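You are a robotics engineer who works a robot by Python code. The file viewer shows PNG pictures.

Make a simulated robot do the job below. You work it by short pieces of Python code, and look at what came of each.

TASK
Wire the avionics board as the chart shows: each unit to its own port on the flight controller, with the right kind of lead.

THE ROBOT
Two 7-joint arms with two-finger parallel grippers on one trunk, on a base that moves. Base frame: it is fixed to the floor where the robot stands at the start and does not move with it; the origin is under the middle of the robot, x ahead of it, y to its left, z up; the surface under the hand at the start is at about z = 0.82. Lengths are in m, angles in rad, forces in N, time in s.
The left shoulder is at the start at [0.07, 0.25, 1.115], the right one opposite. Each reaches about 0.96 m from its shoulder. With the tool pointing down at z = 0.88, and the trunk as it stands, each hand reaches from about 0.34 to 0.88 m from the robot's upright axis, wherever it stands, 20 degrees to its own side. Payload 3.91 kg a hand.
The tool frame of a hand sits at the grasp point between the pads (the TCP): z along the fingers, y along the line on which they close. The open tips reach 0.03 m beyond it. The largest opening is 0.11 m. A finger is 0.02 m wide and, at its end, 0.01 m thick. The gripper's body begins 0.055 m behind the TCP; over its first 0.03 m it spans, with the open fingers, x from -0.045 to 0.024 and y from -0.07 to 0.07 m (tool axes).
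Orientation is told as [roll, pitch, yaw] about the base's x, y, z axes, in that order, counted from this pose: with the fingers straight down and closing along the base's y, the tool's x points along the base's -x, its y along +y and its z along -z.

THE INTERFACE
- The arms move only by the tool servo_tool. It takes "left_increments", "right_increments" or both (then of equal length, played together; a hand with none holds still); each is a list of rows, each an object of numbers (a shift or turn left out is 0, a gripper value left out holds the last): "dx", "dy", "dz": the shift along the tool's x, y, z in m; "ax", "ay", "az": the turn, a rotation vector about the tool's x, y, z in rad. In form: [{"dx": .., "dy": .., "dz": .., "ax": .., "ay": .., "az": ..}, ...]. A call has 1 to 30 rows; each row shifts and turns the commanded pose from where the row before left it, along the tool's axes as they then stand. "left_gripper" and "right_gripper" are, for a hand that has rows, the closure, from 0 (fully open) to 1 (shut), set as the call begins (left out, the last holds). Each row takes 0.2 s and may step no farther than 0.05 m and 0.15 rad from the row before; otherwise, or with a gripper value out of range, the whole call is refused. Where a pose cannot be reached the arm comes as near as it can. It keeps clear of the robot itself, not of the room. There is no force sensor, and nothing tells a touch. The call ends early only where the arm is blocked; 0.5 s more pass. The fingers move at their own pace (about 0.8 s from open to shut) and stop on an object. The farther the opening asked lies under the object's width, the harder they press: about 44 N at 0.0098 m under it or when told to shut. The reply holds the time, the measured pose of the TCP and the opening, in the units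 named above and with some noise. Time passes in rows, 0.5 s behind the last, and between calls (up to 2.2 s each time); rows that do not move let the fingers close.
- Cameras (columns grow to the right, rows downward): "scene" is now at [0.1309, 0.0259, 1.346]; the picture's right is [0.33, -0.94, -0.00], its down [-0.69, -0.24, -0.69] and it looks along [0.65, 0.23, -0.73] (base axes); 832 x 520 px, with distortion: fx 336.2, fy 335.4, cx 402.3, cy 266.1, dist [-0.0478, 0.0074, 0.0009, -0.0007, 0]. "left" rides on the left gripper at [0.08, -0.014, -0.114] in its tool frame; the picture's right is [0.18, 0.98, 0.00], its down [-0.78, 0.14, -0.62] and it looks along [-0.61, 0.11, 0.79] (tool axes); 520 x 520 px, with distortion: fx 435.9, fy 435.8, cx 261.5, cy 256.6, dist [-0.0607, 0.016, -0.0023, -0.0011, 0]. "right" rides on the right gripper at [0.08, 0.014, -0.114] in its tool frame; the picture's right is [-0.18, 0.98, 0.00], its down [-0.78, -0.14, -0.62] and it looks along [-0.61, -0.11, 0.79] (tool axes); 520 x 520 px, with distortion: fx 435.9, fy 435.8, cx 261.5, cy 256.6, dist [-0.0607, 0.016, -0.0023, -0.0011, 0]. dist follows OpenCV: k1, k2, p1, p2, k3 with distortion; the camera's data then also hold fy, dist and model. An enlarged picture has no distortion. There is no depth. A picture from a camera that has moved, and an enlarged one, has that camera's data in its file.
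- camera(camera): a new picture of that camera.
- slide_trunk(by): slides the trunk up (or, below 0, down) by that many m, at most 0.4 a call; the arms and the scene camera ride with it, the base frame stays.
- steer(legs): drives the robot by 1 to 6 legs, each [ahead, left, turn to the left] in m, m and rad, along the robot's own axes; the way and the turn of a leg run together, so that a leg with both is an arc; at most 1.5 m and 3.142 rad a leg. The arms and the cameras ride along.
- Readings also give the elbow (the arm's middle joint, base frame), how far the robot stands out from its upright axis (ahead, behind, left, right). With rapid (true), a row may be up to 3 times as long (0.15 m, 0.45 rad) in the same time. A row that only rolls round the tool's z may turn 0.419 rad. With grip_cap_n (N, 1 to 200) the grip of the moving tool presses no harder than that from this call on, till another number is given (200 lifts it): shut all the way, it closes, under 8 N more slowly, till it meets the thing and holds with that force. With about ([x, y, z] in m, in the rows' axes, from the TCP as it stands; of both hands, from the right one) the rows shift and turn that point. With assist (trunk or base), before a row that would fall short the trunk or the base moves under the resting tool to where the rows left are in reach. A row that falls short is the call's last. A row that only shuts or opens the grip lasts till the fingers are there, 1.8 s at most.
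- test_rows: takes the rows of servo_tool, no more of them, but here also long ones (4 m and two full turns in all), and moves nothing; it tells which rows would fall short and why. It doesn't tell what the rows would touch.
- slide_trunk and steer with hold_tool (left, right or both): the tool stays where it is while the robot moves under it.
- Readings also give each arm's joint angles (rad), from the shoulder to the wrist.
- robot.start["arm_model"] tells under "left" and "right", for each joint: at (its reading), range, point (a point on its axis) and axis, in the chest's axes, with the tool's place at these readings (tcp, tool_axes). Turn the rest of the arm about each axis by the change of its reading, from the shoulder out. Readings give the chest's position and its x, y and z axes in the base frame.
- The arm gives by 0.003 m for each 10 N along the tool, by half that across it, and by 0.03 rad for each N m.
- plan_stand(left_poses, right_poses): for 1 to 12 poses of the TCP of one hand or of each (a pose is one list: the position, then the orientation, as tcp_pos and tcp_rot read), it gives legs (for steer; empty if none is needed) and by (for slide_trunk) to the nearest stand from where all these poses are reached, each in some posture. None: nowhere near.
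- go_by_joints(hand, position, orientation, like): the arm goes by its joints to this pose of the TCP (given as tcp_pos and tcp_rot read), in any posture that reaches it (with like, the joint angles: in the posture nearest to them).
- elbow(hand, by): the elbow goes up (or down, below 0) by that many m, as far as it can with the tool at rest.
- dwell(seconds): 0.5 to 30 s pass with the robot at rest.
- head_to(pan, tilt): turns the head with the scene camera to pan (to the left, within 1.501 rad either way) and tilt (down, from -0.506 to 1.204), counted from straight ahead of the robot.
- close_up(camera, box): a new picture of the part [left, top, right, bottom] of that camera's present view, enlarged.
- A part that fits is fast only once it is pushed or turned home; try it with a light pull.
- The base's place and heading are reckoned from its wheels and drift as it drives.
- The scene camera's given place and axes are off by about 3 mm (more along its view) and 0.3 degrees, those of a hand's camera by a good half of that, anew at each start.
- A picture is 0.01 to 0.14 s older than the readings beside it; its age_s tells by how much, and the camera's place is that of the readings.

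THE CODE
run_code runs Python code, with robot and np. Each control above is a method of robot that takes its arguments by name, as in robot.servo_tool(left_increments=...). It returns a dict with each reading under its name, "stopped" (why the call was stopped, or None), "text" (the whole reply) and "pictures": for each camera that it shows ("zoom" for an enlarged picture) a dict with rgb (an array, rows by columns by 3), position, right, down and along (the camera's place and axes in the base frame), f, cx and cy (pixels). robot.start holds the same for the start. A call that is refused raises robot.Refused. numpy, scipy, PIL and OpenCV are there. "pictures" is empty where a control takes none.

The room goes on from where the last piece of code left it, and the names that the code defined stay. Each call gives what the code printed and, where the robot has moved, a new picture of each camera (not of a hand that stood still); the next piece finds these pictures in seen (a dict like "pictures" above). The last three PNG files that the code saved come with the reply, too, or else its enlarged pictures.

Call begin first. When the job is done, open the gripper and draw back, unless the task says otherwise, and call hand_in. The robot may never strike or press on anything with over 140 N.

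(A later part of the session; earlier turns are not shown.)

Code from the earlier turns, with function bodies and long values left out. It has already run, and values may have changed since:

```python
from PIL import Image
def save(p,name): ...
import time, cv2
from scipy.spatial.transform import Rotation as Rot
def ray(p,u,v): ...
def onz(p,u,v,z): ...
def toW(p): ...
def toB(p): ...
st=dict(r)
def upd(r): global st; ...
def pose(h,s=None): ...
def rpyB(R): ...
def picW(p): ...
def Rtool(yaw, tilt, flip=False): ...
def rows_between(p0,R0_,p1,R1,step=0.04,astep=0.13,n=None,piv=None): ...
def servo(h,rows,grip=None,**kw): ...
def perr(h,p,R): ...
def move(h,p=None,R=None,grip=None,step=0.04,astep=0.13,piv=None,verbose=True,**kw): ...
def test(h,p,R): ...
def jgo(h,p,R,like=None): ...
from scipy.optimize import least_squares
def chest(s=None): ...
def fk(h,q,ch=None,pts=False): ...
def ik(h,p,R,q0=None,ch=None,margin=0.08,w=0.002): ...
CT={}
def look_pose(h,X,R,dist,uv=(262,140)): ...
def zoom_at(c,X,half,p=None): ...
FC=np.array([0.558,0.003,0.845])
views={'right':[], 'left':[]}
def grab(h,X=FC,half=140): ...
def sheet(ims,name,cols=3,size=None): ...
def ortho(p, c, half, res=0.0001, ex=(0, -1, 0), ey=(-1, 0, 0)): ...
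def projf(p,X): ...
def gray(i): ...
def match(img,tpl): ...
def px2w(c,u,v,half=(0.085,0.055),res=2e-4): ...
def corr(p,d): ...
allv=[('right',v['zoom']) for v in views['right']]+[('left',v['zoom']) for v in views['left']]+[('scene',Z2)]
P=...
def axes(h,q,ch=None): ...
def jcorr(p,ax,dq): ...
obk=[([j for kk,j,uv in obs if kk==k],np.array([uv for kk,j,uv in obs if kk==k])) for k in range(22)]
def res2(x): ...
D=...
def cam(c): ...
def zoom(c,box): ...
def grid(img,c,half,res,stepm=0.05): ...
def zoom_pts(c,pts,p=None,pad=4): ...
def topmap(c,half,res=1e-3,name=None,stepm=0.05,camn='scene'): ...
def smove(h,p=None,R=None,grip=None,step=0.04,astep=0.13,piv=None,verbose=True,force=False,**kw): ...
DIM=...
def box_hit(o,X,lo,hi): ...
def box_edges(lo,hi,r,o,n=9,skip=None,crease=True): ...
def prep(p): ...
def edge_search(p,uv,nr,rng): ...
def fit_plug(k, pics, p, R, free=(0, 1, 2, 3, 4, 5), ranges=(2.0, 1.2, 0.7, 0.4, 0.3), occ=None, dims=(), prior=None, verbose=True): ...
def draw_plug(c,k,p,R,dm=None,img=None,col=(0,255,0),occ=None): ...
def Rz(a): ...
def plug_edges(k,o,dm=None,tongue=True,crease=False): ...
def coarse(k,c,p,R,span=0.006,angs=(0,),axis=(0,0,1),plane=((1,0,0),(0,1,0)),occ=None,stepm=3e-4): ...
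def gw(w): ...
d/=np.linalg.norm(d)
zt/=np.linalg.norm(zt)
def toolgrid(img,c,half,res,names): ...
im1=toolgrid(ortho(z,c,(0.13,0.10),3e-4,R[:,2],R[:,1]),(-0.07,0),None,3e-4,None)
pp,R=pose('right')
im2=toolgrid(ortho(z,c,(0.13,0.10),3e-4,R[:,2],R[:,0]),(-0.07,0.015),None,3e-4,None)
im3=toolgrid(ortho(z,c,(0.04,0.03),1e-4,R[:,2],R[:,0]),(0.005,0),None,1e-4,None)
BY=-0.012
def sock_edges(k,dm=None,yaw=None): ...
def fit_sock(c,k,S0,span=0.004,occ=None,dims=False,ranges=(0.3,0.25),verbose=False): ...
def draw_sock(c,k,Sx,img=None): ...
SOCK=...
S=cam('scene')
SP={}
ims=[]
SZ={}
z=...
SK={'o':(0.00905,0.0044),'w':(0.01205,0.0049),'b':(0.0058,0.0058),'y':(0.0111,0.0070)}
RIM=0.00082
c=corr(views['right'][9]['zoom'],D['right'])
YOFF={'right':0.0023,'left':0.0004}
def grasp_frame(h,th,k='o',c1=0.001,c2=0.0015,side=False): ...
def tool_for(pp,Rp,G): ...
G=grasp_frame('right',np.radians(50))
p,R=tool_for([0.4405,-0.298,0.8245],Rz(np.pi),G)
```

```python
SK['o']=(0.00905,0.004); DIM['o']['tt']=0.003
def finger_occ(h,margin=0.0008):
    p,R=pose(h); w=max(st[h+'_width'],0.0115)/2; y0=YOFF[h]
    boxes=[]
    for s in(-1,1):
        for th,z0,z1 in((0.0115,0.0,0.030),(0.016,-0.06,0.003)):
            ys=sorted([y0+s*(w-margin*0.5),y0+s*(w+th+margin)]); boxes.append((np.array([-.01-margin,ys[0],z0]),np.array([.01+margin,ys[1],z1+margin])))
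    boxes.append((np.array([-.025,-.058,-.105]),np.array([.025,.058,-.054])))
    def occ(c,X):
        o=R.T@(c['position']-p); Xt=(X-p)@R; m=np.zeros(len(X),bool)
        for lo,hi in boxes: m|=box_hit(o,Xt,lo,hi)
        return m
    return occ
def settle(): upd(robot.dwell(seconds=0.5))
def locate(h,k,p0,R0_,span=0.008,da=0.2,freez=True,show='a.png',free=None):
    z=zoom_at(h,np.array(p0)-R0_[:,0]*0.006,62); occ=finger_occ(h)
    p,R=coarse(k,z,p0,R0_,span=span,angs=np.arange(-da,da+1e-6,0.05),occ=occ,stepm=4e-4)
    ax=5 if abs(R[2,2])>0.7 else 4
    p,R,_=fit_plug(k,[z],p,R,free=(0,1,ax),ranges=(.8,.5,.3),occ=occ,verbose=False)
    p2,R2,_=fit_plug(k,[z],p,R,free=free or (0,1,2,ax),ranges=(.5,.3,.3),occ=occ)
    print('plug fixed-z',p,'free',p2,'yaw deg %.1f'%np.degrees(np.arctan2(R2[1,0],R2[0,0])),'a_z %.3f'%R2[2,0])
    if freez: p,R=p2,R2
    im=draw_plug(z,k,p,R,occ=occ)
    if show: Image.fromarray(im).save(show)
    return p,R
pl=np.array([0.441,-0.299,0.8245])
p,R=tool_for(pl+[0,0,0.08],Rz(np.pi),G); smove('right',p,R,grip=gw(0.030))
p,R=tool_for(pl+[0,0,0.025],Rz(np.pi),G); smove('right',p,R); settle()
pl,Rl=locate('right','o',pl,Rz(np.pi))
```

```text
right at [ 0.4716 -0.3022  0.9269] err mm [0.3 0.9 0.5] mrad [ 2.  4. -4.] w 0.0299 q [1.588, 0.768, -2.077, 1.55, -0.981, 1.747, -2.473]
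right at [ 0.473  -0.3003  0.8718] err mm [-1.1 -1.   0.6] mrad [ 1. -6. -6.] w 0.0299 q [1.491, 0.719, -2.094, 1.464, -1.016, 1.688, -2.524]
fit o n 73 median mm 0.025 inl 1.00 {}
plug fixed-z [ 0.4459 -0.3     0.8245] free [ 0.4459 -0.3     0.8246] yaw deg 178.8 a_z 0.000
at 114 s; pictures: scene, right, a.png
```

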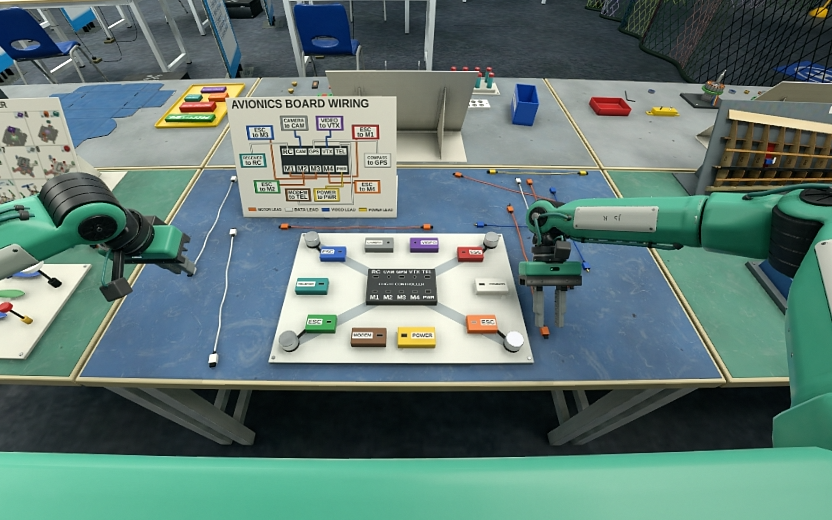

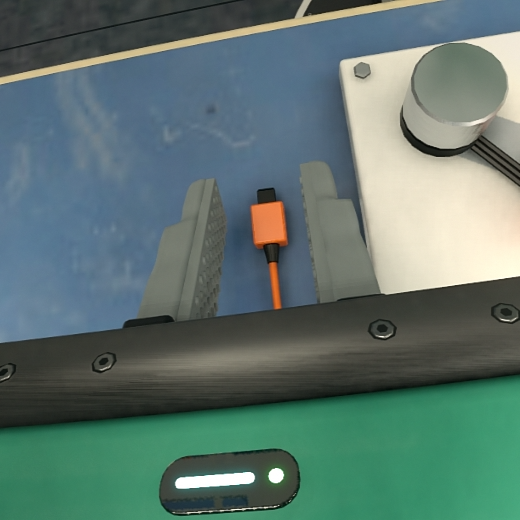

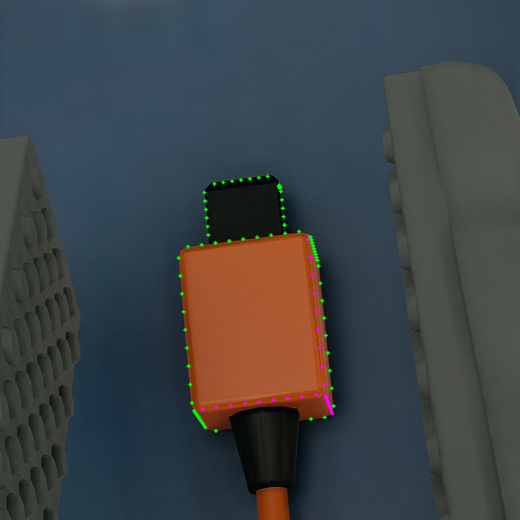

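```python
def in_tool(h,p,R):
    q,Q=pose(h); return Q.T@(p-q),Q.T@R
p,R=tool_for(pl+[0,0,0.005],Rl,G); move('right',p,R,step=0.01); settle()
pl,Rl=locate('right','o',pl,Rl,span=0.003,da=0.05,show=None)
p,R=tool_for(pl,Rl,G); move('right',p,R,step=0.01); settle()
pl,Rl=locate('right','o',pl,Rl,span=0.003,da=0.05,show='a.png')
g=in_tool('right',pl,Rl); print('in tool',g[0],'want',G[0],'diff in plug axes mm',G[1].T@(g[0]-G[0])*1e3)
```

```text
right at [ 0.476  -0.3038  0.8541] err mm [ 0.8  0.9 -1.5] mrad [-6.  3. 10.] w 0.0299 q [1.452, 0.712, -2.087, 1.417, -1.018, 1.662, -2.539]
fit o n 74 median mm 0.028 inl 0.99 {}
plug fixed-z [ 0.448  -0.3001  0.8246] free [ 0.4471 -0.3002  0.8227] yaw deg 178.7 a_z 0.000
right at [ 0.4784 -0.3018  0.8467] err mm [-0.5 -1.4 -1. ] mrad [-1. -5. -6.] w 0.0297 q [1.438, 0.695, -2.086, 1.395, -1.023, 1.669, -2.55]
fit o n 73 median mm 0.028 inl 0.99 {}
plug fixed-z [ 0.4454 -0.3009  0.8227] free [ 0.4455 -0.3009  0.8229] yaw deg 178.9 a_z 0.000
in tool [0.0027 0.     0.0407] want [0.0023 0.0023 0.0384] diff in plug axes mm [ 1.969   2.2524 -1.1533]
at 116 s; pictures: scene, right, a.png
```

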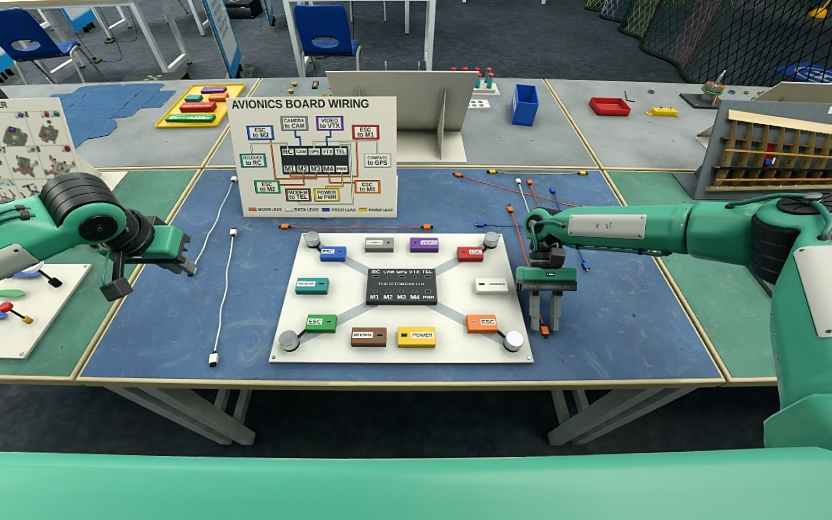

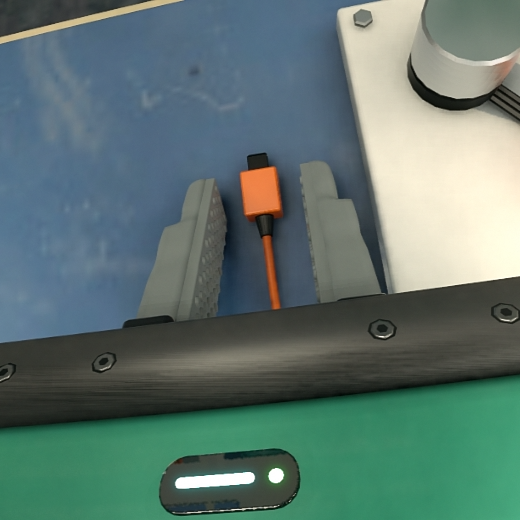

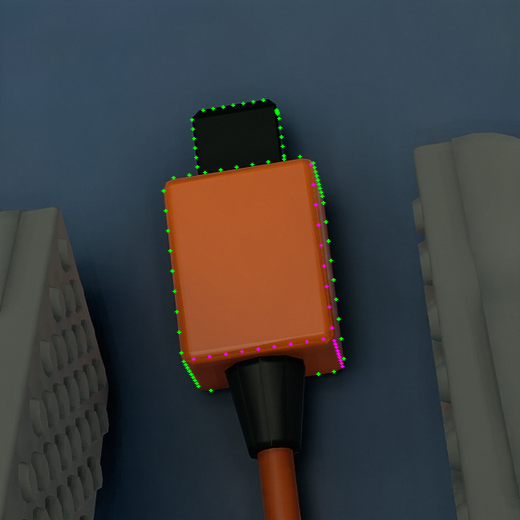

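```python
def nudge(h,d=(0,0,0),w=(0,0,0),piv=None,grip=None,n=1,**kw):
    p,R=pose(h); piv=np.zeros(3) if piv is None else np.array(piv)
    Rn=Rot.from_rotvec(np.array(w,float)).as_matrix()@R; pn=p+R@piv+np.array(d,float)-Rn@piv
    rows=rows_between(p,R,pn,Rn,piv=piv); 
    if len(rows)<n: rows=rows_between(p,R,pn,Rn,piv=piv,n=n)
    return servo(h,rows,grip,**kw)
def track(h,k,pl,Rl):
    z=zoom_at(h,pl-Rl[:,0]*0.006,62); occ=finger_occ(h)
    p,R=coarse(k,z,pl,Rl,span=0.003,occ=occ,stepm=4e-4)
    return fit_plug(k,[z],p,R,free=(0,1,2,5),ranges=(.6,.4,.3),occ=occ,verbose=False)[:2]
nudge('right',[0,0,0.006]); 
t0=time.time()
Rfix=pose('right')[1]
def truepos():
    p,R=track('right','o',pl,Rl); return -Rfix@in_tool('right',p,R)[0]
def tip(): p,R=pose('right'); return p+R@G[0]
a0=truepos(); m0=tip(); cmd=np.zeros(3)
for ax in (0,1):
    for s in [1]*4+[-1]*7+[1]*3:
        d=np.eye(3)[ax]*s*0.0005; nudge('right',d); cmd+=d
        print(np.round(cmd*1e3,1),'read',np.round((tip()-m0)*1e3,1),'seen',np.round((truepos()-a0)*1e3,1))
print(time.time()-t0)
```

```text
[0.5 0.  0. ] read [-0.3  0.4 -0.5] seen [-0.7  0.4 -0.2]
[1. 0. 0.] read [ 0.6 -0.6 -0.2] seen [ 0.2 -0.5  0.1]
[1.5 0.  0. ] read [1.7 1.6 0.1] seen [1.1 0.6 0.5]
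[2. 0. 0.] read [1.7 1.6 0.1] seen [1.7 1.  0.7]
[1.5 0.  0. ] read [-0.1  0.2  0.8] seen [-0.8  0.1  1.7]
[1. 0. 0.] read [-0.7  0.2  0.3] seen [-2.  -0.4  1.5]
[0.5 0.  0. ] read [-0.7  0.2  0.3] seen [-2.1 -0.1  1.1]
[0. 0. 0.] read [-0.2  0.6  1.1] seen [-0.4  1.   1.4]
[-0.5  0.   0. ] read [-0.2  0.5  1.2] seen [-1.   0.5  1.7]
[-1.  0.  0.] read [-0.6  0.7 -0.1] seen [-0.9  0.  -0.6]
[-1.5  0.   0. ] read [-1.4  0.6 -0.8] seen [-2.9  0.2 -1. ]
[-1.  0.  0.] read [-1.4  0.6 -0.9] seen [-2.9  0.8 -1.8]
[-0.5  0.   0. ] read [-0.8  1.2 -0.6] seen [-0.9  0.8 -0.8]
[0. 0. 0.] read [-0.8  0.7 -0.2] seen [-0.4  0.9 -0.4]
[0.  0.5 0. ] read [-0.8  0.7 -0.2] seen [-0.4  0.6 -0.2]
[0. 1. 0.] read [-1.3  1.6  0.7] seen [-1.   2.2  1.8]
[0.  1.5 0. ] read [-0.4  0.9 -0.5] seen [-0.7 -0.  -0.3]
[0. 2. 0.] read [-0.4  1.6 -0.4] seen [ 0.   0.6 -0.1]
[0.  1.5 0. ] read [ 0.8  2.3 -0.3] seen [1.2 1.8 0.3]
[0. 1. 0.] read [0.7 1.8 0. ] seen [1.2 1.6 0.4]
[0.  0.5 0. ] read [-0.9  1.1  0.4] seen [-0.8  1.6  0.6]
[0. 0. 0.] read [-1.1  0.6  0.1] seen [-0.8  1.5  0.6]
[ 0.  -0.5  0. ] read [-0.1  0.5  0.3] seen [-0.1  1.3  0.5]
[ 0. -1.  0.] read [-0.1  0.5  0.4] seen [-0.2  0.9  0.8]
[ 0.  -1.5  0. ] read [ 1.1 -0.9  0.4] seen [-0.1  0.3  0.1]
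[ 0. -1.  0.] read [-0.9 -0.1 -0.4] seen [-0.4 -0.2  0.5]
[ 0.  -0.5  0. ] read [-0.9 -0.1 -0.4] seen [-1.1  0.   0. ]
[0. 0. 0.] read [-1.  -0.2 -0.4] seen [-1.1 -0.1 -0. ]
85.55797743797302
at 129 s; pictures: scene, right, 318_zoom.png, 321_zoom.png, 324_zoom.png
```

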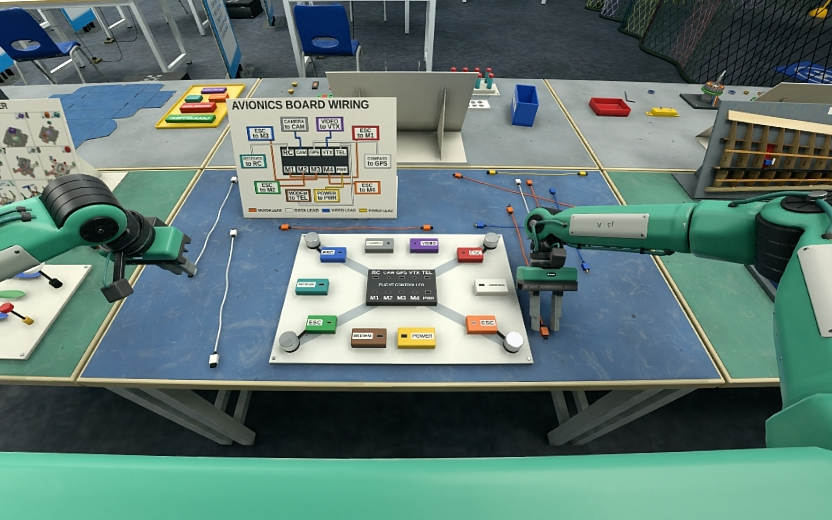

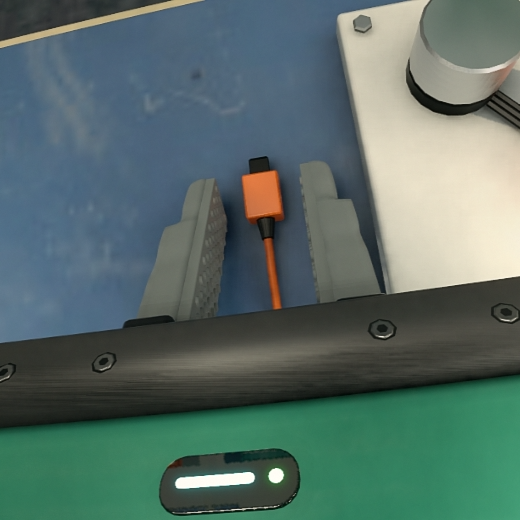

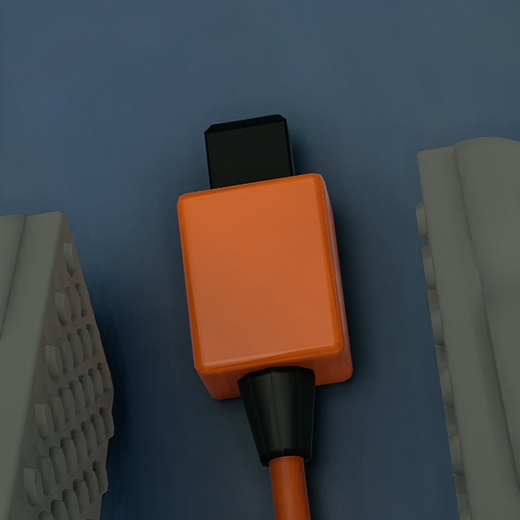

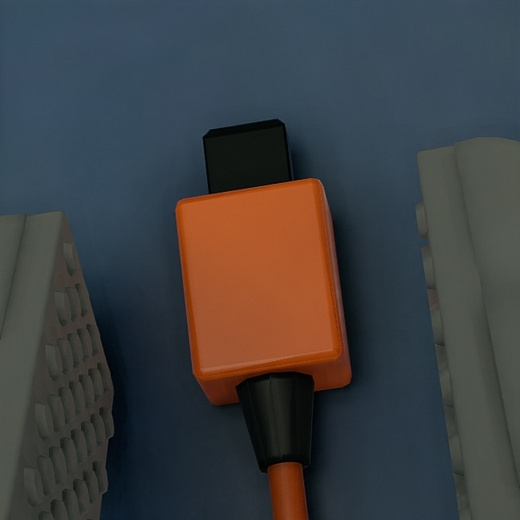

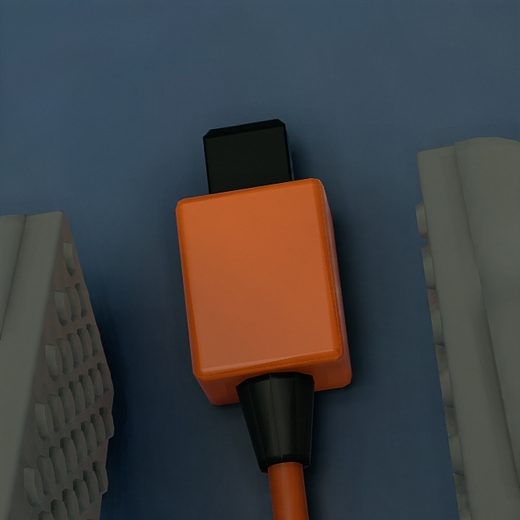

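```python
for i in range(4):
    settle(); print('dwell read',np.round((tip()-m0)*1e3,1),'seen',np.round((truepos()-a0)*1e3,1),st['right_joint angles'],st['chest position'])
for i in range(3):
    servo('right',[dict(dx=0.0)]*2); print('zero read',np.round((tip()-m0)*1e3,1),'seen',np.round((truepos()-a0)*1e3,1),st['right_joint angles'],st['chest position'])
for i in range(8):
    nudge('right',[0,0,0.0003]); print('up read',np.round((tip()-m0)*1e3,1),'seen',np.round((truepos()-a0)*1e3,1),st['right_joint angles'],st['chest position'])
Image.fromarray(np.zeros((8,8,3),np.uint8)).save('a.png')
```

```text
dwell read [-1.  -0.2 -0.4] seen [-1.1 -0.1 -0. ] [1.449, 0.698, -2.096, 1.407, -1.019, 1.658, -2.546] [0.0348, -0.0712, 1.2352]
dwell read [-1.  -0.2 -0.4] seen [-1.1 -0.1  0. ] [1.449, 0.698, -2.096, 1.407, -1.019, 1.658, -2.546] [0.0348, -0.0712, 1.2352]
dwell read [-1.  -0.2 -0.4] seen [-1.1 -0.1 -0. ] [1.449, 0.698, -2.096, 1.407, -1.019, 1.658, -2.546] [0.0348, -0.0712, 1.2352]
dwell read [-1.  -0.2 -0.4] seen [-1.1 -0.1 -0. ] [1.449, 0.698, -2.096, 1.407, -1.019, 1.658, -2.546] [0.0348, -0.0712, 1.2352]
zero read [-1.  -0.2 -0.4] seen [-1.1 -0.1  0. ] [1.449, 0.698, -2.096, 1.407, -1.019, 1.658, -2.546] [0.0348, -0.0712, 1.2352]
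zero read [-1.  -0.2 -0.4] seen [-1.1 -0.1  0. ] [1.449, 0.698, -2.096, 1.407, -1.019, 1.658, -2.546] [0.0348, -0.0712, 1.2352]
zero read [-1.  -0.2 -0.4] seen [-1.1 -0.1 -0. ] [1.449, 0.698, -2.096, 1.407, -1.019, 1.658, -2.546] [0.0348, -0.0712, 1.2352]
up read [-1.   0.2 -0.2] seen [-1.2 -0.   0. ] [1.449, 0.698, -2.096, 1.407, -1.019, 1.658, -2.545] [0.0348, -0.0712, 1.2352]
up read [-1.   0.3 -0.1] seen [-1.1  0.4  0.2] [1.449, 0.698, -2.096, 1.408, -1.019, 1.658, -2.545] [0.0348, -0.0712, 1.2352]
up read [-1.   0.4  0. ] seen [-1.1  0.5  0.4] [1.449, 0.698, -2.096, 1.408, -1.019, 1.658, -2.545] [0.0348, -0.0712, 1.2352]
up read [-0.7  0.3  0.6] seen [-0.9  0.4  1.5] [1.449, 0.7, -2.096, 1.408, -1.019, 1.66, -2.546] [0.0348, -0.0712, 1.2352]
up read [-0.8  0.7  0.8] seen [-0.9  0.2  1.7] [1.45, 0.7, -2.094, 1.408, -1.019, 1.66, -2.545] [0.0348, -0.0712, 1.2352]
up read [-0.8  0.8  0.9] seen [-0.9  0.7  2. ] [1.45, 0.7, -2.094, 1.408, -1.019, 1.66, -2.545] [0.0348, -0.0712, 1.2352]
up read [-0.4  1.6  1.9] seen [0.2 0.7 2.1] [1.45, 0.698, -2.094, 1.41, -1.019, 1.66, -2.543] [0.0348, -0.0712, 1.2352]
up read [-0.5  1.1  2.3] seen [0.2 0.6 2.7] [1.45, 0.7, -2.094, 1.41, -1.019, 1.66, -2.543] [0.0348, -0.0712, 1.2352]
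at 136 s; pictures: scene, a.png
```

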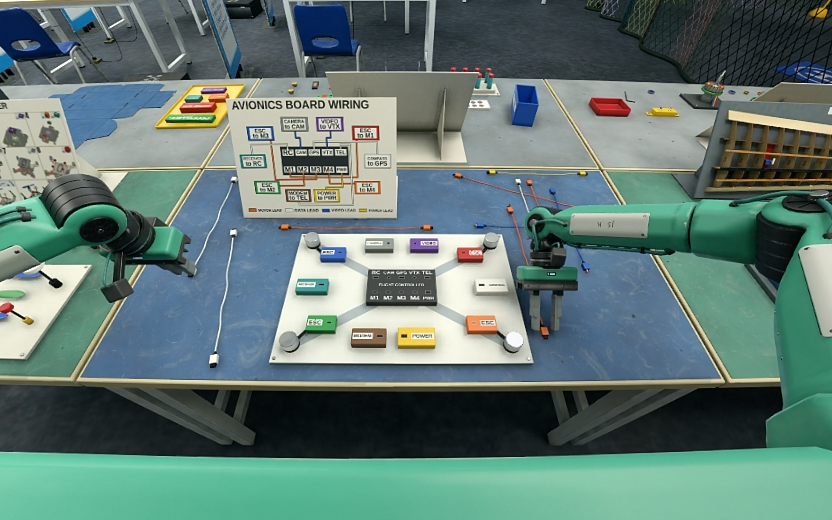

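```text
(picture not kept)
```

```python
def trunk(by): return upd(robot.slide_trunk(by=float(by)))
for by in (0.004,0.002,-0.001,-0.002,-0.003,-0.003):
    trunk(by); print(by,'read',np.round((tip()-m0)*1e3,1),'seen',np.round((truepos()-a0)*1e3,1),st['right_joint angles'],st['chest position'],st['clock'])
Image.fromarray(np.zeros((8,8,3),np.uint8)).save('a.png')
```

```text
0.004 read [-1.   1.8  6.7] seen [0.2 2.3 8.3] [1.447, 0.7, -2.091, 1.408, -1.021, 1.662, -2.543] [0.0342, -0.0712, 1.2415] 136.8
0.002 read [-0.3  0.4  8.3] seen [-0.8 -0.   8.4] [1.45, 0.702, -2.089, 1.414, -1.021, 1.663, -2.539] [0.0344, -0.0711, 1.2412] 137.6
-0.001 read [-1.3  0.5  7.4] seen [-2.2 -0.9  9.2] [1.449, 0.702, -2.089, 1.412, -1.021, 1.663, -2.541] [0.0344, -0.0712, 1.2412] 138.3
-0.002 read [-1.7  1.5  6. ] seen [-3.2  0.9  7. ] [1.445, 0.7, -2.089, 1.408, -1.023, 1.662, -2.543] [0.0344, -0.0712, 1.2412] 138.9
-0.003 read [-1.5  0.8  2.4] seen [-2.1  1.   2.3] [1.454, 0.698, -2.1, 1.41, -1.018, 1.658, -2.545] [0.0341, -0.0714, 1.2364] 139.7
-0.003 read [-0.5  0.8  0.3] seen [-0.1 -1.3  1. ] [1.45, 0.7, -2.093, 1.412, -1.019, 1.662, -2.541] [0.0348, -0.0709, 1.2326] 140.4
at 140 s; pictures: scene, a.png
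```

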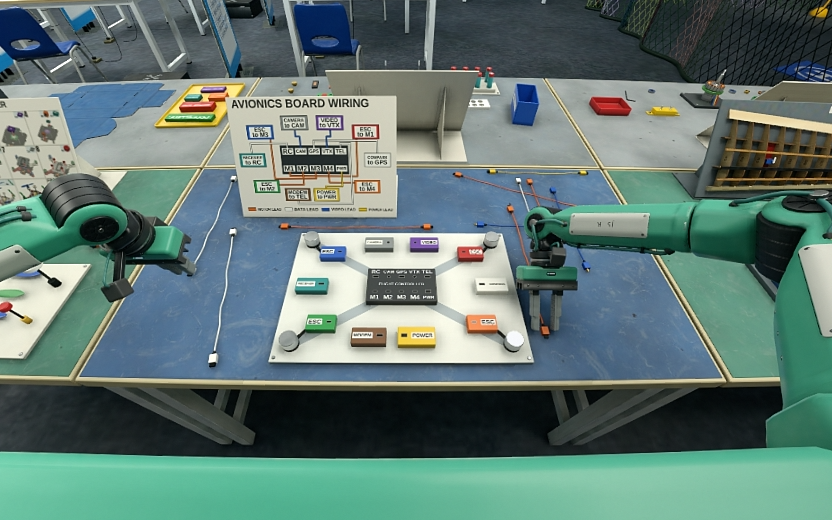

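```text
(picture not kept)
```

```python
def servo_grasp(h,k,pl,Rl,G,n=8,tol=(0.7,1.0,0.8)):
    for i in range(n):
        z=zoom_at(h,pl-Rl[:,0]*0.006,62); occ=finger_occ(h); ax=5 if abs(Rl[2,2])>0.7 else 4
        p,R=coarse(k,z,pl,Rl,span=0.0036,occ=occ,stepm=4e-4)
        pl,Rl,_=fit_plug(k,[z],p,R,free=(0,1,2,ax),ranges=(.6,.4,.3),occ=occ,verbose=False)
        q,Q=pose(h); d=pl-(q+Q@G[0]); e=np.array([d@Rl[:,0],d@np.cross([0,0,1],Rl[:,0]),d[2]])*1e3
        w=Rot.from_matrix(Rl@G[1].T@Q.T).as_rotvec()
        print(' grasp err a,side,z mm',np.round(e,1),'mrad',np.round(w*1e3))
        if (abs(e)<tol).all(): break
        if i==n-1: break
        gain=1.0 if abs(e).max()>4 else 0.6
        nudge(h,d*gain,w if np.linalg.norm(w)>0.02 else (0,0,0),piv=G[0],n=2 if abs(e).max()>4 else 1)
    Image.fromarray(draw_plug(z,k,pl,Rl,occ=occ)).save('a.png')
    return pl,Rl,e
def close(h,N=30): return servo(h,[dict(dx=0.0)],grip=1.0,grip_cap_n=N)
def held(h,k,G,name='b.png',span=0.003):
    q,Q=pose(h); p=q+Q@G[0]; R=Q@G[1]; z=zoom_at(h,p-R[:,0]*0.005,50); occ=finger_occ(h,0.0003)
    p,R=coarse(k,z,p,R,span=span,angs=(-.05,0,.05),axis=np.cross(R[:,0],Q[:,1]),plane=(R[:,0],Q[:,1]),occ=occ)
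    Rn=R.copy()
    pr=lambda pp,RR_: Rot.from_matrix(Rn.T@RR_).as_rotvec()*3
    p,R,_=fit_plug(k,[z],p,R,ranges=(.6,.4,.3,.3),occ=occ,prior=pr)
    g=in_tool(h,p,R); print('held: in tool',g[0],'slip mm (a,w,t)',np.round(G[1].T@(g[0]-G[0])*1e3,2),'turn deg',np.round(np.degrees(Rot.from_matrix(G[1].T@g[1]).as_rotvec()),1),'width',st[h+'_width'])
    if name: Image.fromarray(draw_plug(z,k,p,R,occ=occ)).save(name)
    return g
G=grasp_frame('right',np.radians(50),c1=0.0007,c2=0.0015)
pl,Rl,e=servo_grasp('right','o',pl,Rl,G)
close('right'); settle(); print(st['right_width'])
nudge('right',[0,0,0.03],n=3); settle()
GH=held('right','o',G)
```

```text
grasp err a,side,z mm [ 1.1  0.6 -4.9] mrad [-0. -0. -3.]
 grasp err a,side,z mm [-1.6  1.6 -2.2] mrad [ 1. -2. -5.]
 grasp err a,side,z mm [-0.9  0.5 -0.7] mrad [-1. -4. -5.]
 grasp err a,side,z mm [-1.1  1.8 -2.1] mrad [-1. -8. -4.]
 grasp err a,side,z mm [-0.9  1.6 -3. ] mrad [ -2. -14.  -4.]
 grasp err a,side,z mm [-0.6  0.9 -2.9] mrad [ -2. -16.  -4.]
 grasp err a,side,z mm [-1.4  1.7 -1. ] mrad [ -2. -20.  -3.]
 grasp err a,side,z mm [-0.7  2.4 -1.1] mrad [ -2. -13.  -0.]
0.013
fit o n 37 median mm 0.009 inl 1.00 {}
held: in tool [0.0023 0.0018 0.0403] slip mm (a,w,t) [ 1.42  0.54 -1.55] turn deg [ 1.5 -1.5 -0.9] width 0.0129
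at 147 s; pictures: scene, right, a.png, b.png
```

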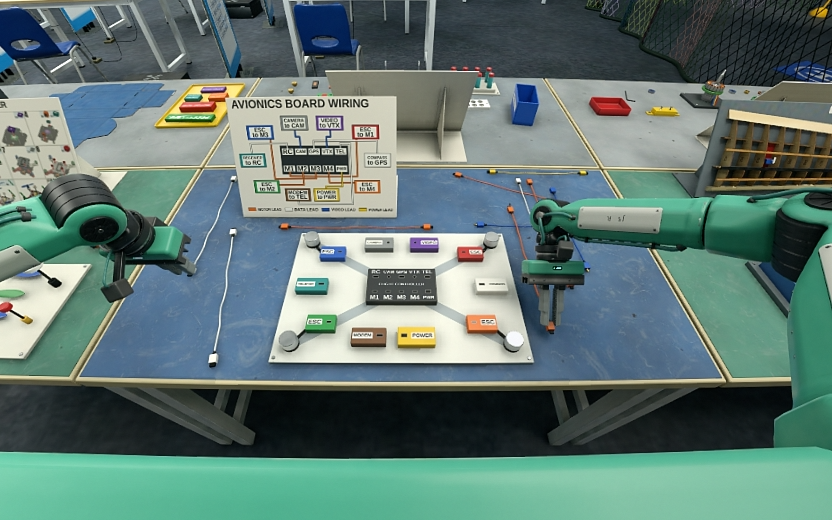

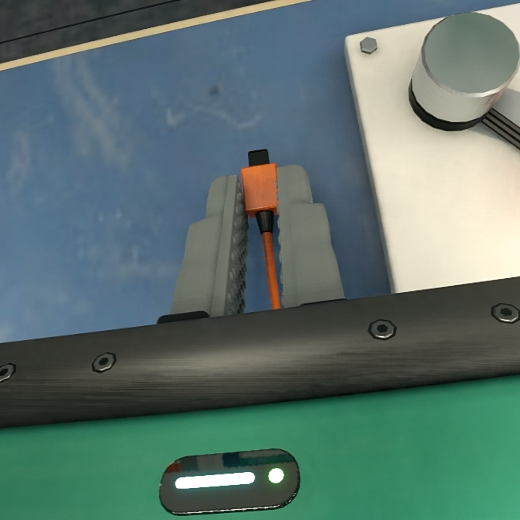

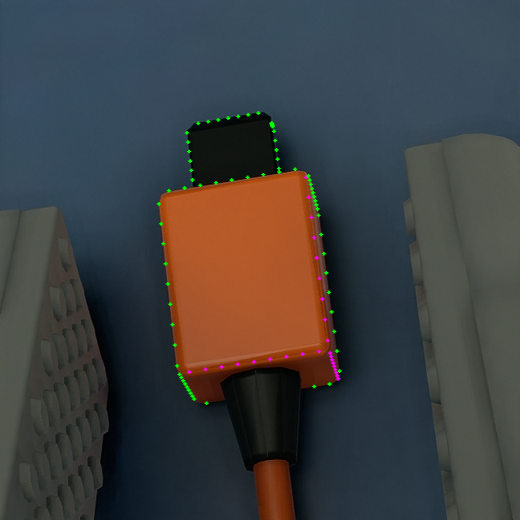

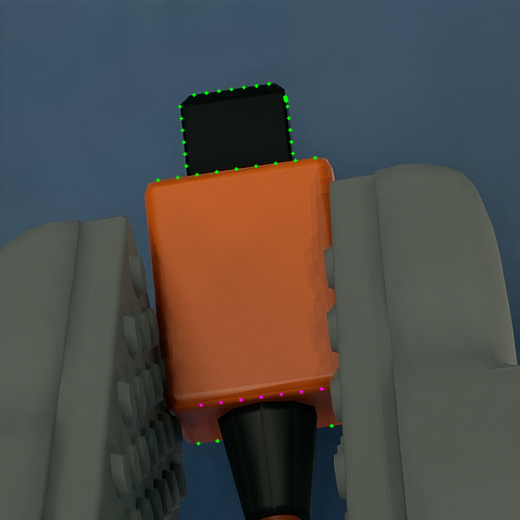

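```python
def Rins(sgn=1):
    # plug frame at insertion; sgn=+1: t (former top, camera side) faces -x, i.e. the hand leans towards the robot
    t=Rz(BY)@np.array([-1.,0,0])*sgn; a=np.array([0,0,-1.]); return np.stack([a,np.cross(t,a),t],1)
p,R=tool_for([0.47,-0.31,0.93],Rz(np.pi),GH); smove('right',p,R,step=0.02)
p,R=tool_for([0.52,-0.31,0.93],Rins(1),GH); smove('right',p,R,piv=GH[0],step=0.03); settle()
g=held('right','o',GH)
save(zoom('scene',[440,160,640,360]),'a.png')
```

```text
right at [ 0.5021 -0.3112  0.9555] err mm [-0.4 -0.7 -0.5] mrad [6. 5. 1.] w 0.0129 q [1.623, 0.763, -2.044, 1.482, -0.976, 1.813, -2.527]
right at [ 0.4964 -0.3131  0.9592] err mm [-1.4  1.5  2.5] mrad [-5.  2. -7.] w 0.0129 q [1.656, 1.258, -2.103, 2.361, -2.658, 1.04, -1.679]
fit o n 41 median mm 0.020 inl 0.98 {}
held: in tool [0.003  0.0004 0.0415] slip mm (a,w,t) [ 1.35  1.38 -0.25] turn deg [ 0.9 -0.6  0.6] width 0.0129
at 152 s; pictures: scene, right, b.png, a.png
```

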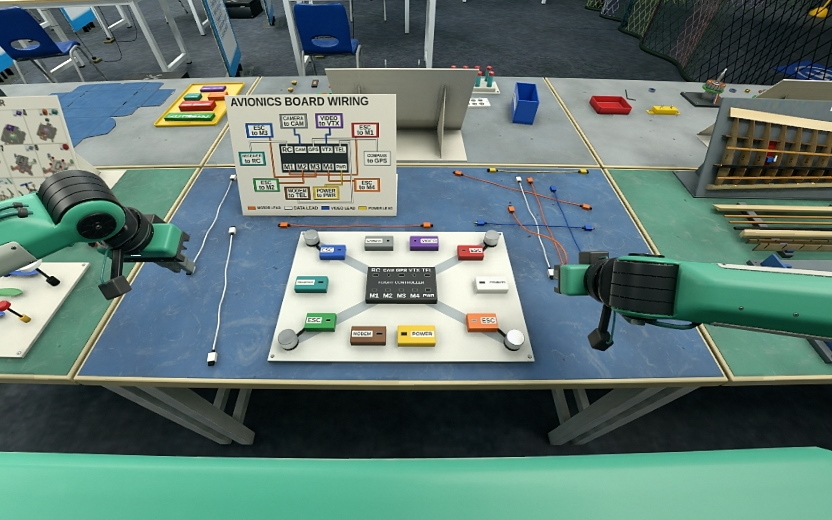

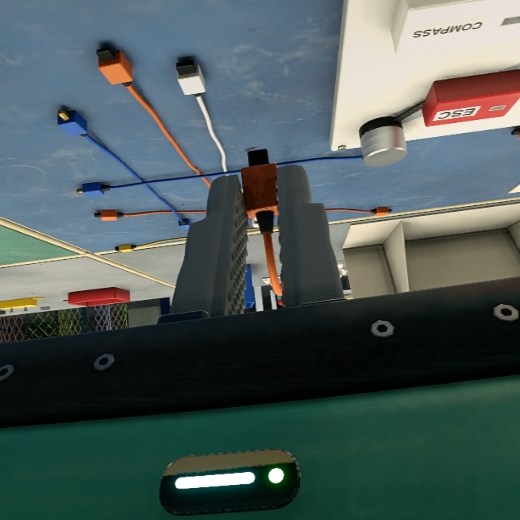

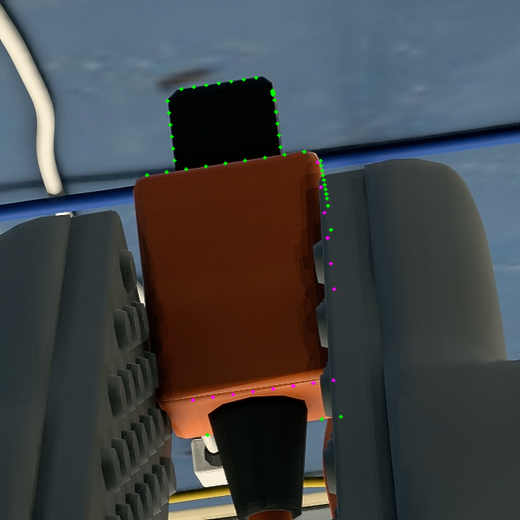

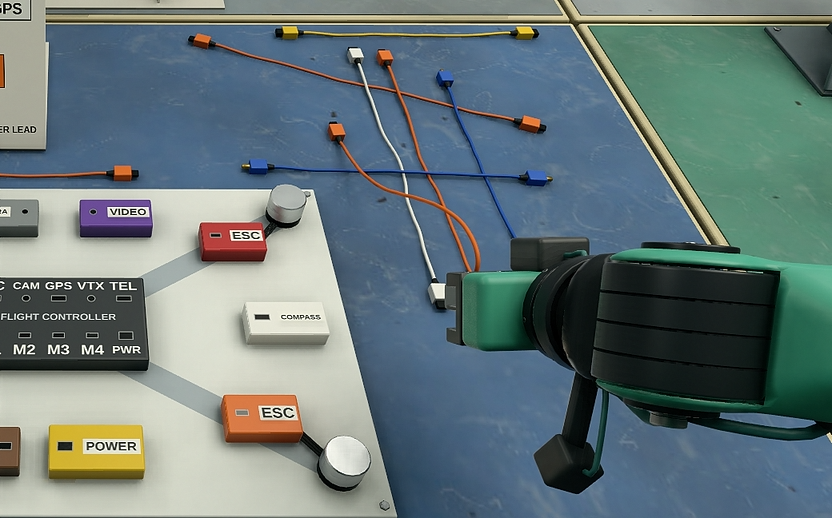

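```python
for h in ('right','left'):
    for v in views[h]:
        c=v['zoom']; p,R=v['pose']; C=R.T@np.stack([c['right'],c['down'],c['along']],1)
        print(h,np.round(R.T@(c['position']-p)*1e3,1),np.round(Rot.from_matrix(CT[h][1].T@C).as_rotvec()*1e3,1))
c=picW(robot.camera(camera='right')['pictures']['right']); p,R=pose('right'); print(R.T@(c['position']-p)*1e3)
# bundle fit with camera = TCP pose * constant
VV=[v for h in('right','left') for v in views[h]]
def cam_from_tcp(z,ps,h):
    q=dict(z); p,R=ps; q['position']=p+R@CT[h][0]; q['right'],q['down'],q['along']=(R@CT[h][1]).T; return q
CZ=[cam_from_tcp(allv[k][1],VV[k]['pose'],allv[k][0]) for k in range(22)]
def res3(x):
    Dd={'right':x[:6],'left':x[6:12]}; Pp=np.c_[x[13:].reshape(-1,2),np.full(len(P),x[12])]; out=[]
    for k in range(22):
        c=corr(CZ[k],Dd[allv[k][0]]); J,UV=obk[k]
        out.append((projf(c,Pp[J])-UV)*np.linalg.norm(FC-c['position'])/c['f']*1e3)
    return np.r_[np.concatenate(out).ravel(),x[:12]*20]
s=least_squares(res3,np.r_[np.zeros(12),P[0,2],P[:,:2].ravel()],x_scale=1e-3,loss='soft_l1',f_scale=0.3)
print(np.round(s.x[:13]*1e3,1)); e=s.fun[:-12].reshape(-1,2); print(e.std()); i=0
for k in range(22):
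    n=len(obk[k][0]); print(k,np.round(e[i:i+n].mean(0),2),end='; '); i+=n
```

```text
right [  78.2   15.5 -114.9] [-0.2 -3.5 -0.4]
right [  78.9   15.1 -113.4] [ 0.5 -3.2  1.3]
right [  78.4   14.4 -113.5] [-0.2 -0.2 -1.4]
right [  78.7   14.6 -112.6] [ 0.5 -2.5  0.6]
right [  79.2   14.7 -114.6] [ 1.8 -1.7  1.8]
right [  78.4   14.8 -113.7] [ 1.6 -2.9 -2.6]
right [  81.    15.3 -112.3] [ 0.3 -3.3  0.2]
right [  80.1   14.2 -113.2] [ 1.1 -3.3 -0.1]
right [  79.    14.9 -113.1] [-0.1 -2.   3.6]
right [  79.9   12.6 -112.2] [ 0.  -3.3  0.4]
right [  80.9   14.9 -112.6] [ 1.1 -4.1  0.7]
right [  78.6   14.  -110.6] [-1.6 -3.5  0.5]
left [  78.8  -14.3 -115.1] [-0.6  3.5 -0.8]
left [  80.5  -15.6 -115.5] [-2.9  1.4  2. ]
left [  80.2  -15.1 -114.4] [-0.7  0.8  1.2]
left [  80.3  -15.6 -114.3] [-3.4  2.2 -0.2]
left [  79.6  -15.4 -114.6] [-3.4  2.1 -1.1]
left [  80.8  -14.5 -113.7] [-3.3  1.7 -0.5]
left [  80.6  -14.6 -113.8] [-3.3 -0.4 -1.5]
left [  81.   -14.2 -115.1] [-5.4  0.6  0.4]
left [  77.3  -14.2 -115.1] [-3.1  1.6  2.1]
left [  80.7  -15.  -114. ] [-2.8  1.5 -2.2]
[  78.9826   15.4975 -113.2053]
[  0.3   0.4  -1.1   5.9  -7.2   5.3   1.6   0.6   5.7  -2.6  -4.    4.2 850.3]
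0.6158048722589217
0 [0.14 0.98]; 1 [-0.39  0.13]; 2 [ 0.17 -0.33]; 3 [ 0.02 -0.05]; 4 [0.66 0.06]; 5 [-0.71 -0.06]; 6 [ 0.18 -0.34]; 7 [-0.35  0.16]; 8 [0.6 0.2]; 9 [-0.77 -0.13]; 10 [ 0.35 -1.53]; 11 [-0.56  0.25]; 12 [1.46 0.92]; 13 [-0.21  0.03]; 14 [-0.55  0.04]; 15 [ 0.14 -0.36]; 16 [-0.88  0.34]; 17 [ 0.55 -0.52]; 18 [-0.46 -0.1 ]; 19 [ 0.31 -0.09]; 20 [1.   1.61]; 21 [-0.49 -0.4 ];
at 152 s; pictures: none, as the robot has not moved
```

```python
for h in ('right','left'):
    ts=[];Cs=[]
    for v in views[h]:
        c=v['zoom']; p,R=v['pose']; ts.append(R.T@(c['position']-p)); Cs.append(R.T@np.stack([c['right'],c['down'],c['along']],1))
    CT[h]=(np.mean(ts,0),Rot.from_matrix(np.array(Cs)).mean().as_matrix())
def fuse(a,b):
    q=dict(a); q['position']=(a['position']+b['position'])/2
    C=Rot.from_matrix(np.array([np.stack([c['right'],c['down'],c['along']],1) for c in(a,b)])).mean().as_matrix(); q['right'],q['down'],q['along']=C.T; return q
CZ=[fuse(allv[k][1],cam_from_tcp(allv[k][1],VV[k]['pose'],allv[k][0])) for k in range(22)]
# priors from the single-view fits: each view gets its own small pose error
def res4(x):
    Dd={'right':x[:6],'left':x[6:12]}; E=x[12:12+132].reshape(22,6); z=x[144]; Pp=np.c_[x[145:].reshape(-1,2),np.full(len(P),z)]; out=[]
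    for k in range(22):
        c=corr(corr(CZ[k],E[k]),Dd[allv[k][0]]); J,UV=obk[k]
        out.append(((projf(c,Pp[J])-UV)/0.15).ravel())
    return np.r_[np.concatenate(out),(E/[5e-4,5e-4,5e-4,1.2e-3,1.2e-3,1.2e-3]).ravel(),x[:12]/np.array([2e-3]*3+[3e-3]*3+[2e-3]*3+[3e-3]*3)]
s=least_squares(res4,np.r_[np.zeros(144),P[0,2],P[:,:2].ravel()],x_scale=1e-3,max_nfev=15)
print(np.round(s.x[:12]*1e3,1),s.x[144],s.x[12:144].reshape(22,6).std(0)*1e3); P4=s.x[145:].reshape(-1,2); print('scale',np.linalg.norm(P4[0]-P4[4])/np.linalg.norm(P[0,:2]-P[4,:2]),P4.mean(0)-P[:,:2].mean(0))
CTC={}
for i,h in enumerate(('right','left')):
    d=s.x[6*i:6*i+6]; t,C=CT[h]; CTC[h]=(t+C@d[:3],C@Rot.from_rotvec(d[3:]).as_matrix()); print(h,CTC[h][0])
def fixcam(c,p):
    if c=='scene': return corr(picW(p),D['scene'])
    q=dict(p); pp,R=pose(c); q['position']=pp+R@CTC[c][0]; q['right'],q['down'],q['along']=(R@CTC[c][1]).T; return q
def cam(c): return fixcam(c,robot.camera(camera=c)['pictures'][c])
def zoom(c,box): return fixcam(c,robot.close_up(camera=c,box=[int(round(b)) for b in box])['pictures']['zoom'])
INTR={c:{k:v for k,v in robot.start['pictures'][c].items()} for c in('left','right')}
_zoom_at=zoom_at
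def zoom_at(c,X,half,p=None):
    if p is None and c!='scene': p=fixcam(c,INTR[c])
    return _zoom_at(c,X,half,p)
GH=held('right','o',GH)
```

```text
[-0.   0.1 -2.5 -0.1 -0.3 -0.6  0.8  1.4  3.2 -1.3 -0.2 -0.7] 0.8506685593797738 [0.2602 0.3175 0.3161 0.8046 0.5674 0.5485]
scale 1.0015323379134473 [-0.0001 -0.0001]
right [ 0.0807  0.0148 -0.1151]
left [ 0.0771 -0.0135 -0.113 ]
fit o n 40 median mm 0.021 inl 0.97 {}
held: in tool [ 0.0036 -0.      0.0416] slip mm (a,w,t) [1.87 1.81 0.13] turn deg [ 0.7 -0.6  0.7] width 0.0129
at 152 s; pictures: b.png
```

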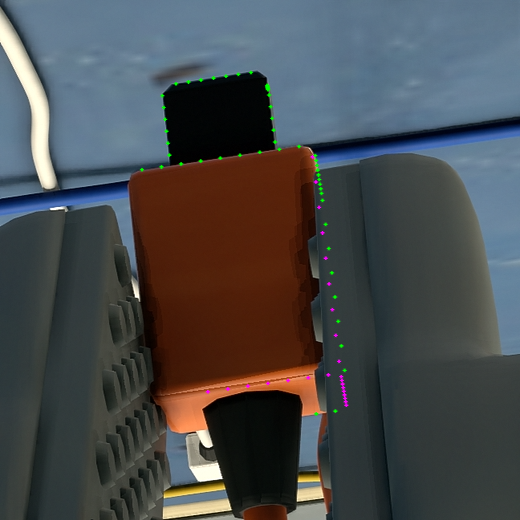

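```python
YOFF={'right':0.0,'left':0.0}
def held(h,k,G,name='b.png',span=0.003,extra=()):
    q,Q=pose(h); p=q+Q@G[0]; R=Q@G[1]; z=zoom_at(h,p-R[:,0]*0.005,50); occ=finger_occ(h,0.0001)
    p,R=coarse(k,z,p,R,span=span,angs=(0,),plane=(R[:,0],Q[:,1]),occ=occ)
    j=1 if abs(R[:,1]@Q[:,1])>0.7 else 2; Rn=R.copy()
    pr=lambda pp,RR_: np.r_[np.cross(RR_[:,j],Q[:,1])*30,Rot.from_matrix(Rn.T@RR_).as_rotvec()*2]
    p,R,_=fit_plug(k,[z],p,R,ranges=(.6,.4,.3,.3),occ=occ,prior=pr)
    g=in_tool(h,p,R); print('held: in tool',g[0],'slip mm (a,w,t)',np.round(G[1].T@(g[0]-G[0])*1e3,2),'turn deg',np.round(np.degrees(Rot.from_matrix(G[1].T@g[1]).as_rotvec()),1),'width',st[h+'_width'])
    if name: Image.fromarray(draw_plug(z,k,p,R,occ=occ)).save(name)
    return g
G=grasp_frame('right',np.radians(50),c1=0.0007,c2=0.0015)
GH=held('right','o',G)
def observer_pose(h,X,az,el,dist,flip=False,uv=(262,120)):
    # camera sits at azimuth az (from X), elevation el
    best=None
    for tilt in np.arange(-0.6,1.5,0.02):
        R=Rtool(az+np.pi,tilt,flip); p=look_pose(h,X,R,dist,uv); c=p+R@CTC[h][0]-X
        e=abs(np.arcsin(c[2]/np.linalg.norm(c))-el)
        if best is None or e<best[0]: best=(e,p,R)
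    return best[1:]
X=SP['ORANGE']
for az in (90,75,60):
    p,R=observer_pose('left',X,np.radians(az),np.radians(32),0.28); print(az,p,test('left',p,R)[:200])
p,R=tool_for(X+[0,0,0.04],Rins(1),GH); print(p,test('right',p,R))
```

```text
fit o n 40 median mm 0.020 inl 1.00 {}
held: in tool [0.0036 0.     0.0417] slip mm (a,w,t) [ 3.35 -0.01 -1.39] turn deg [ 0.1 -2.1 -0.2] width 0.0129
90 [ 0.461  -0.0441  0.9561] every row is in reach
75 [ 0.4879 -0.0468  0.9561] every row is in reach
60 [ 0.5133 -0.0564  0.9561] every row is in reach
[ 0.4388 -0.1476  0.9234] every row is in reach
at 152 s; pictures: scene, b.png
```

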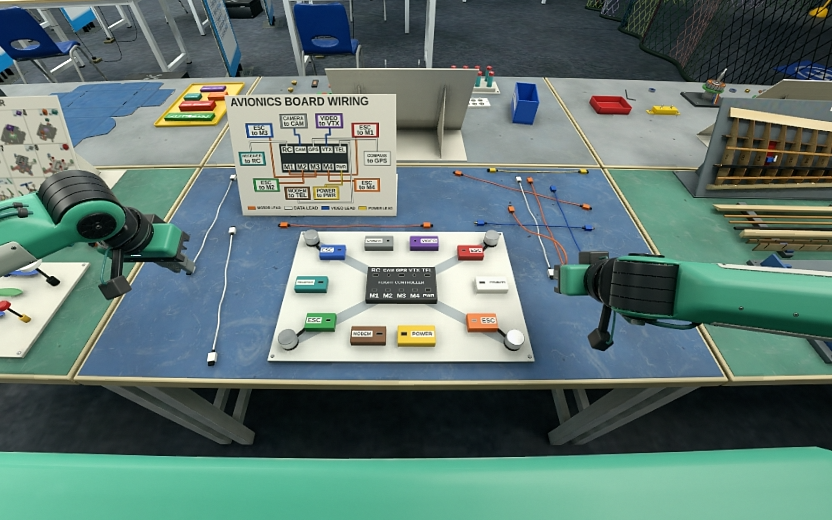

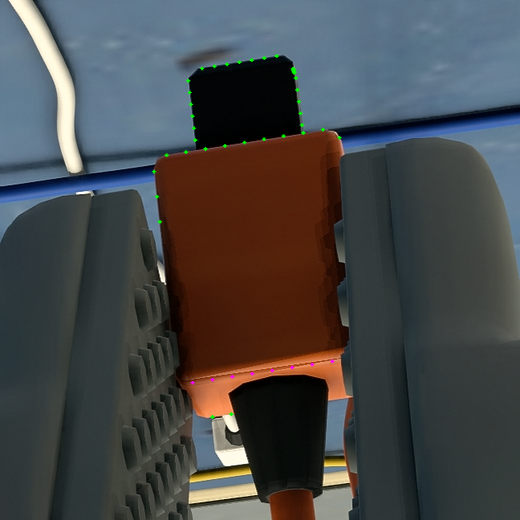

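```python
q,Q=pose('right'); X=q+Q@GH[0]
p,R=observer_pose('left',X+[0.08,0,-0.01],np.radians(90),np.radians(15),0.42); print(p)
smove('left',p,R,grip=0.0); settle()
z=zoom_at('left',X,44); zr=zoom_at('right',X,50); occ=finger_occ('right',0.0001)
save(dict(rgb=draw_plug(z,'o',X,Q@GH[1],occ=occ)[::-1,::-1].copy()),'a.png')
save(dict(rgb=cam('left')['rgb'][::-1,::-1].copy()),'b.png')
```

```text
[ 0.5891 -0.0473  1.0219]
left at [ 0.5862 -0.0498  1.0211] err mm [3.  2.5 0.8] mrad [-6.  3.  3.] w 0.11 q [1.215, 0.513, -1.333, 1.682, 1.773, -0.819, -0.639]
at 156 s; pictures: scene, left, a.png, b.png
```

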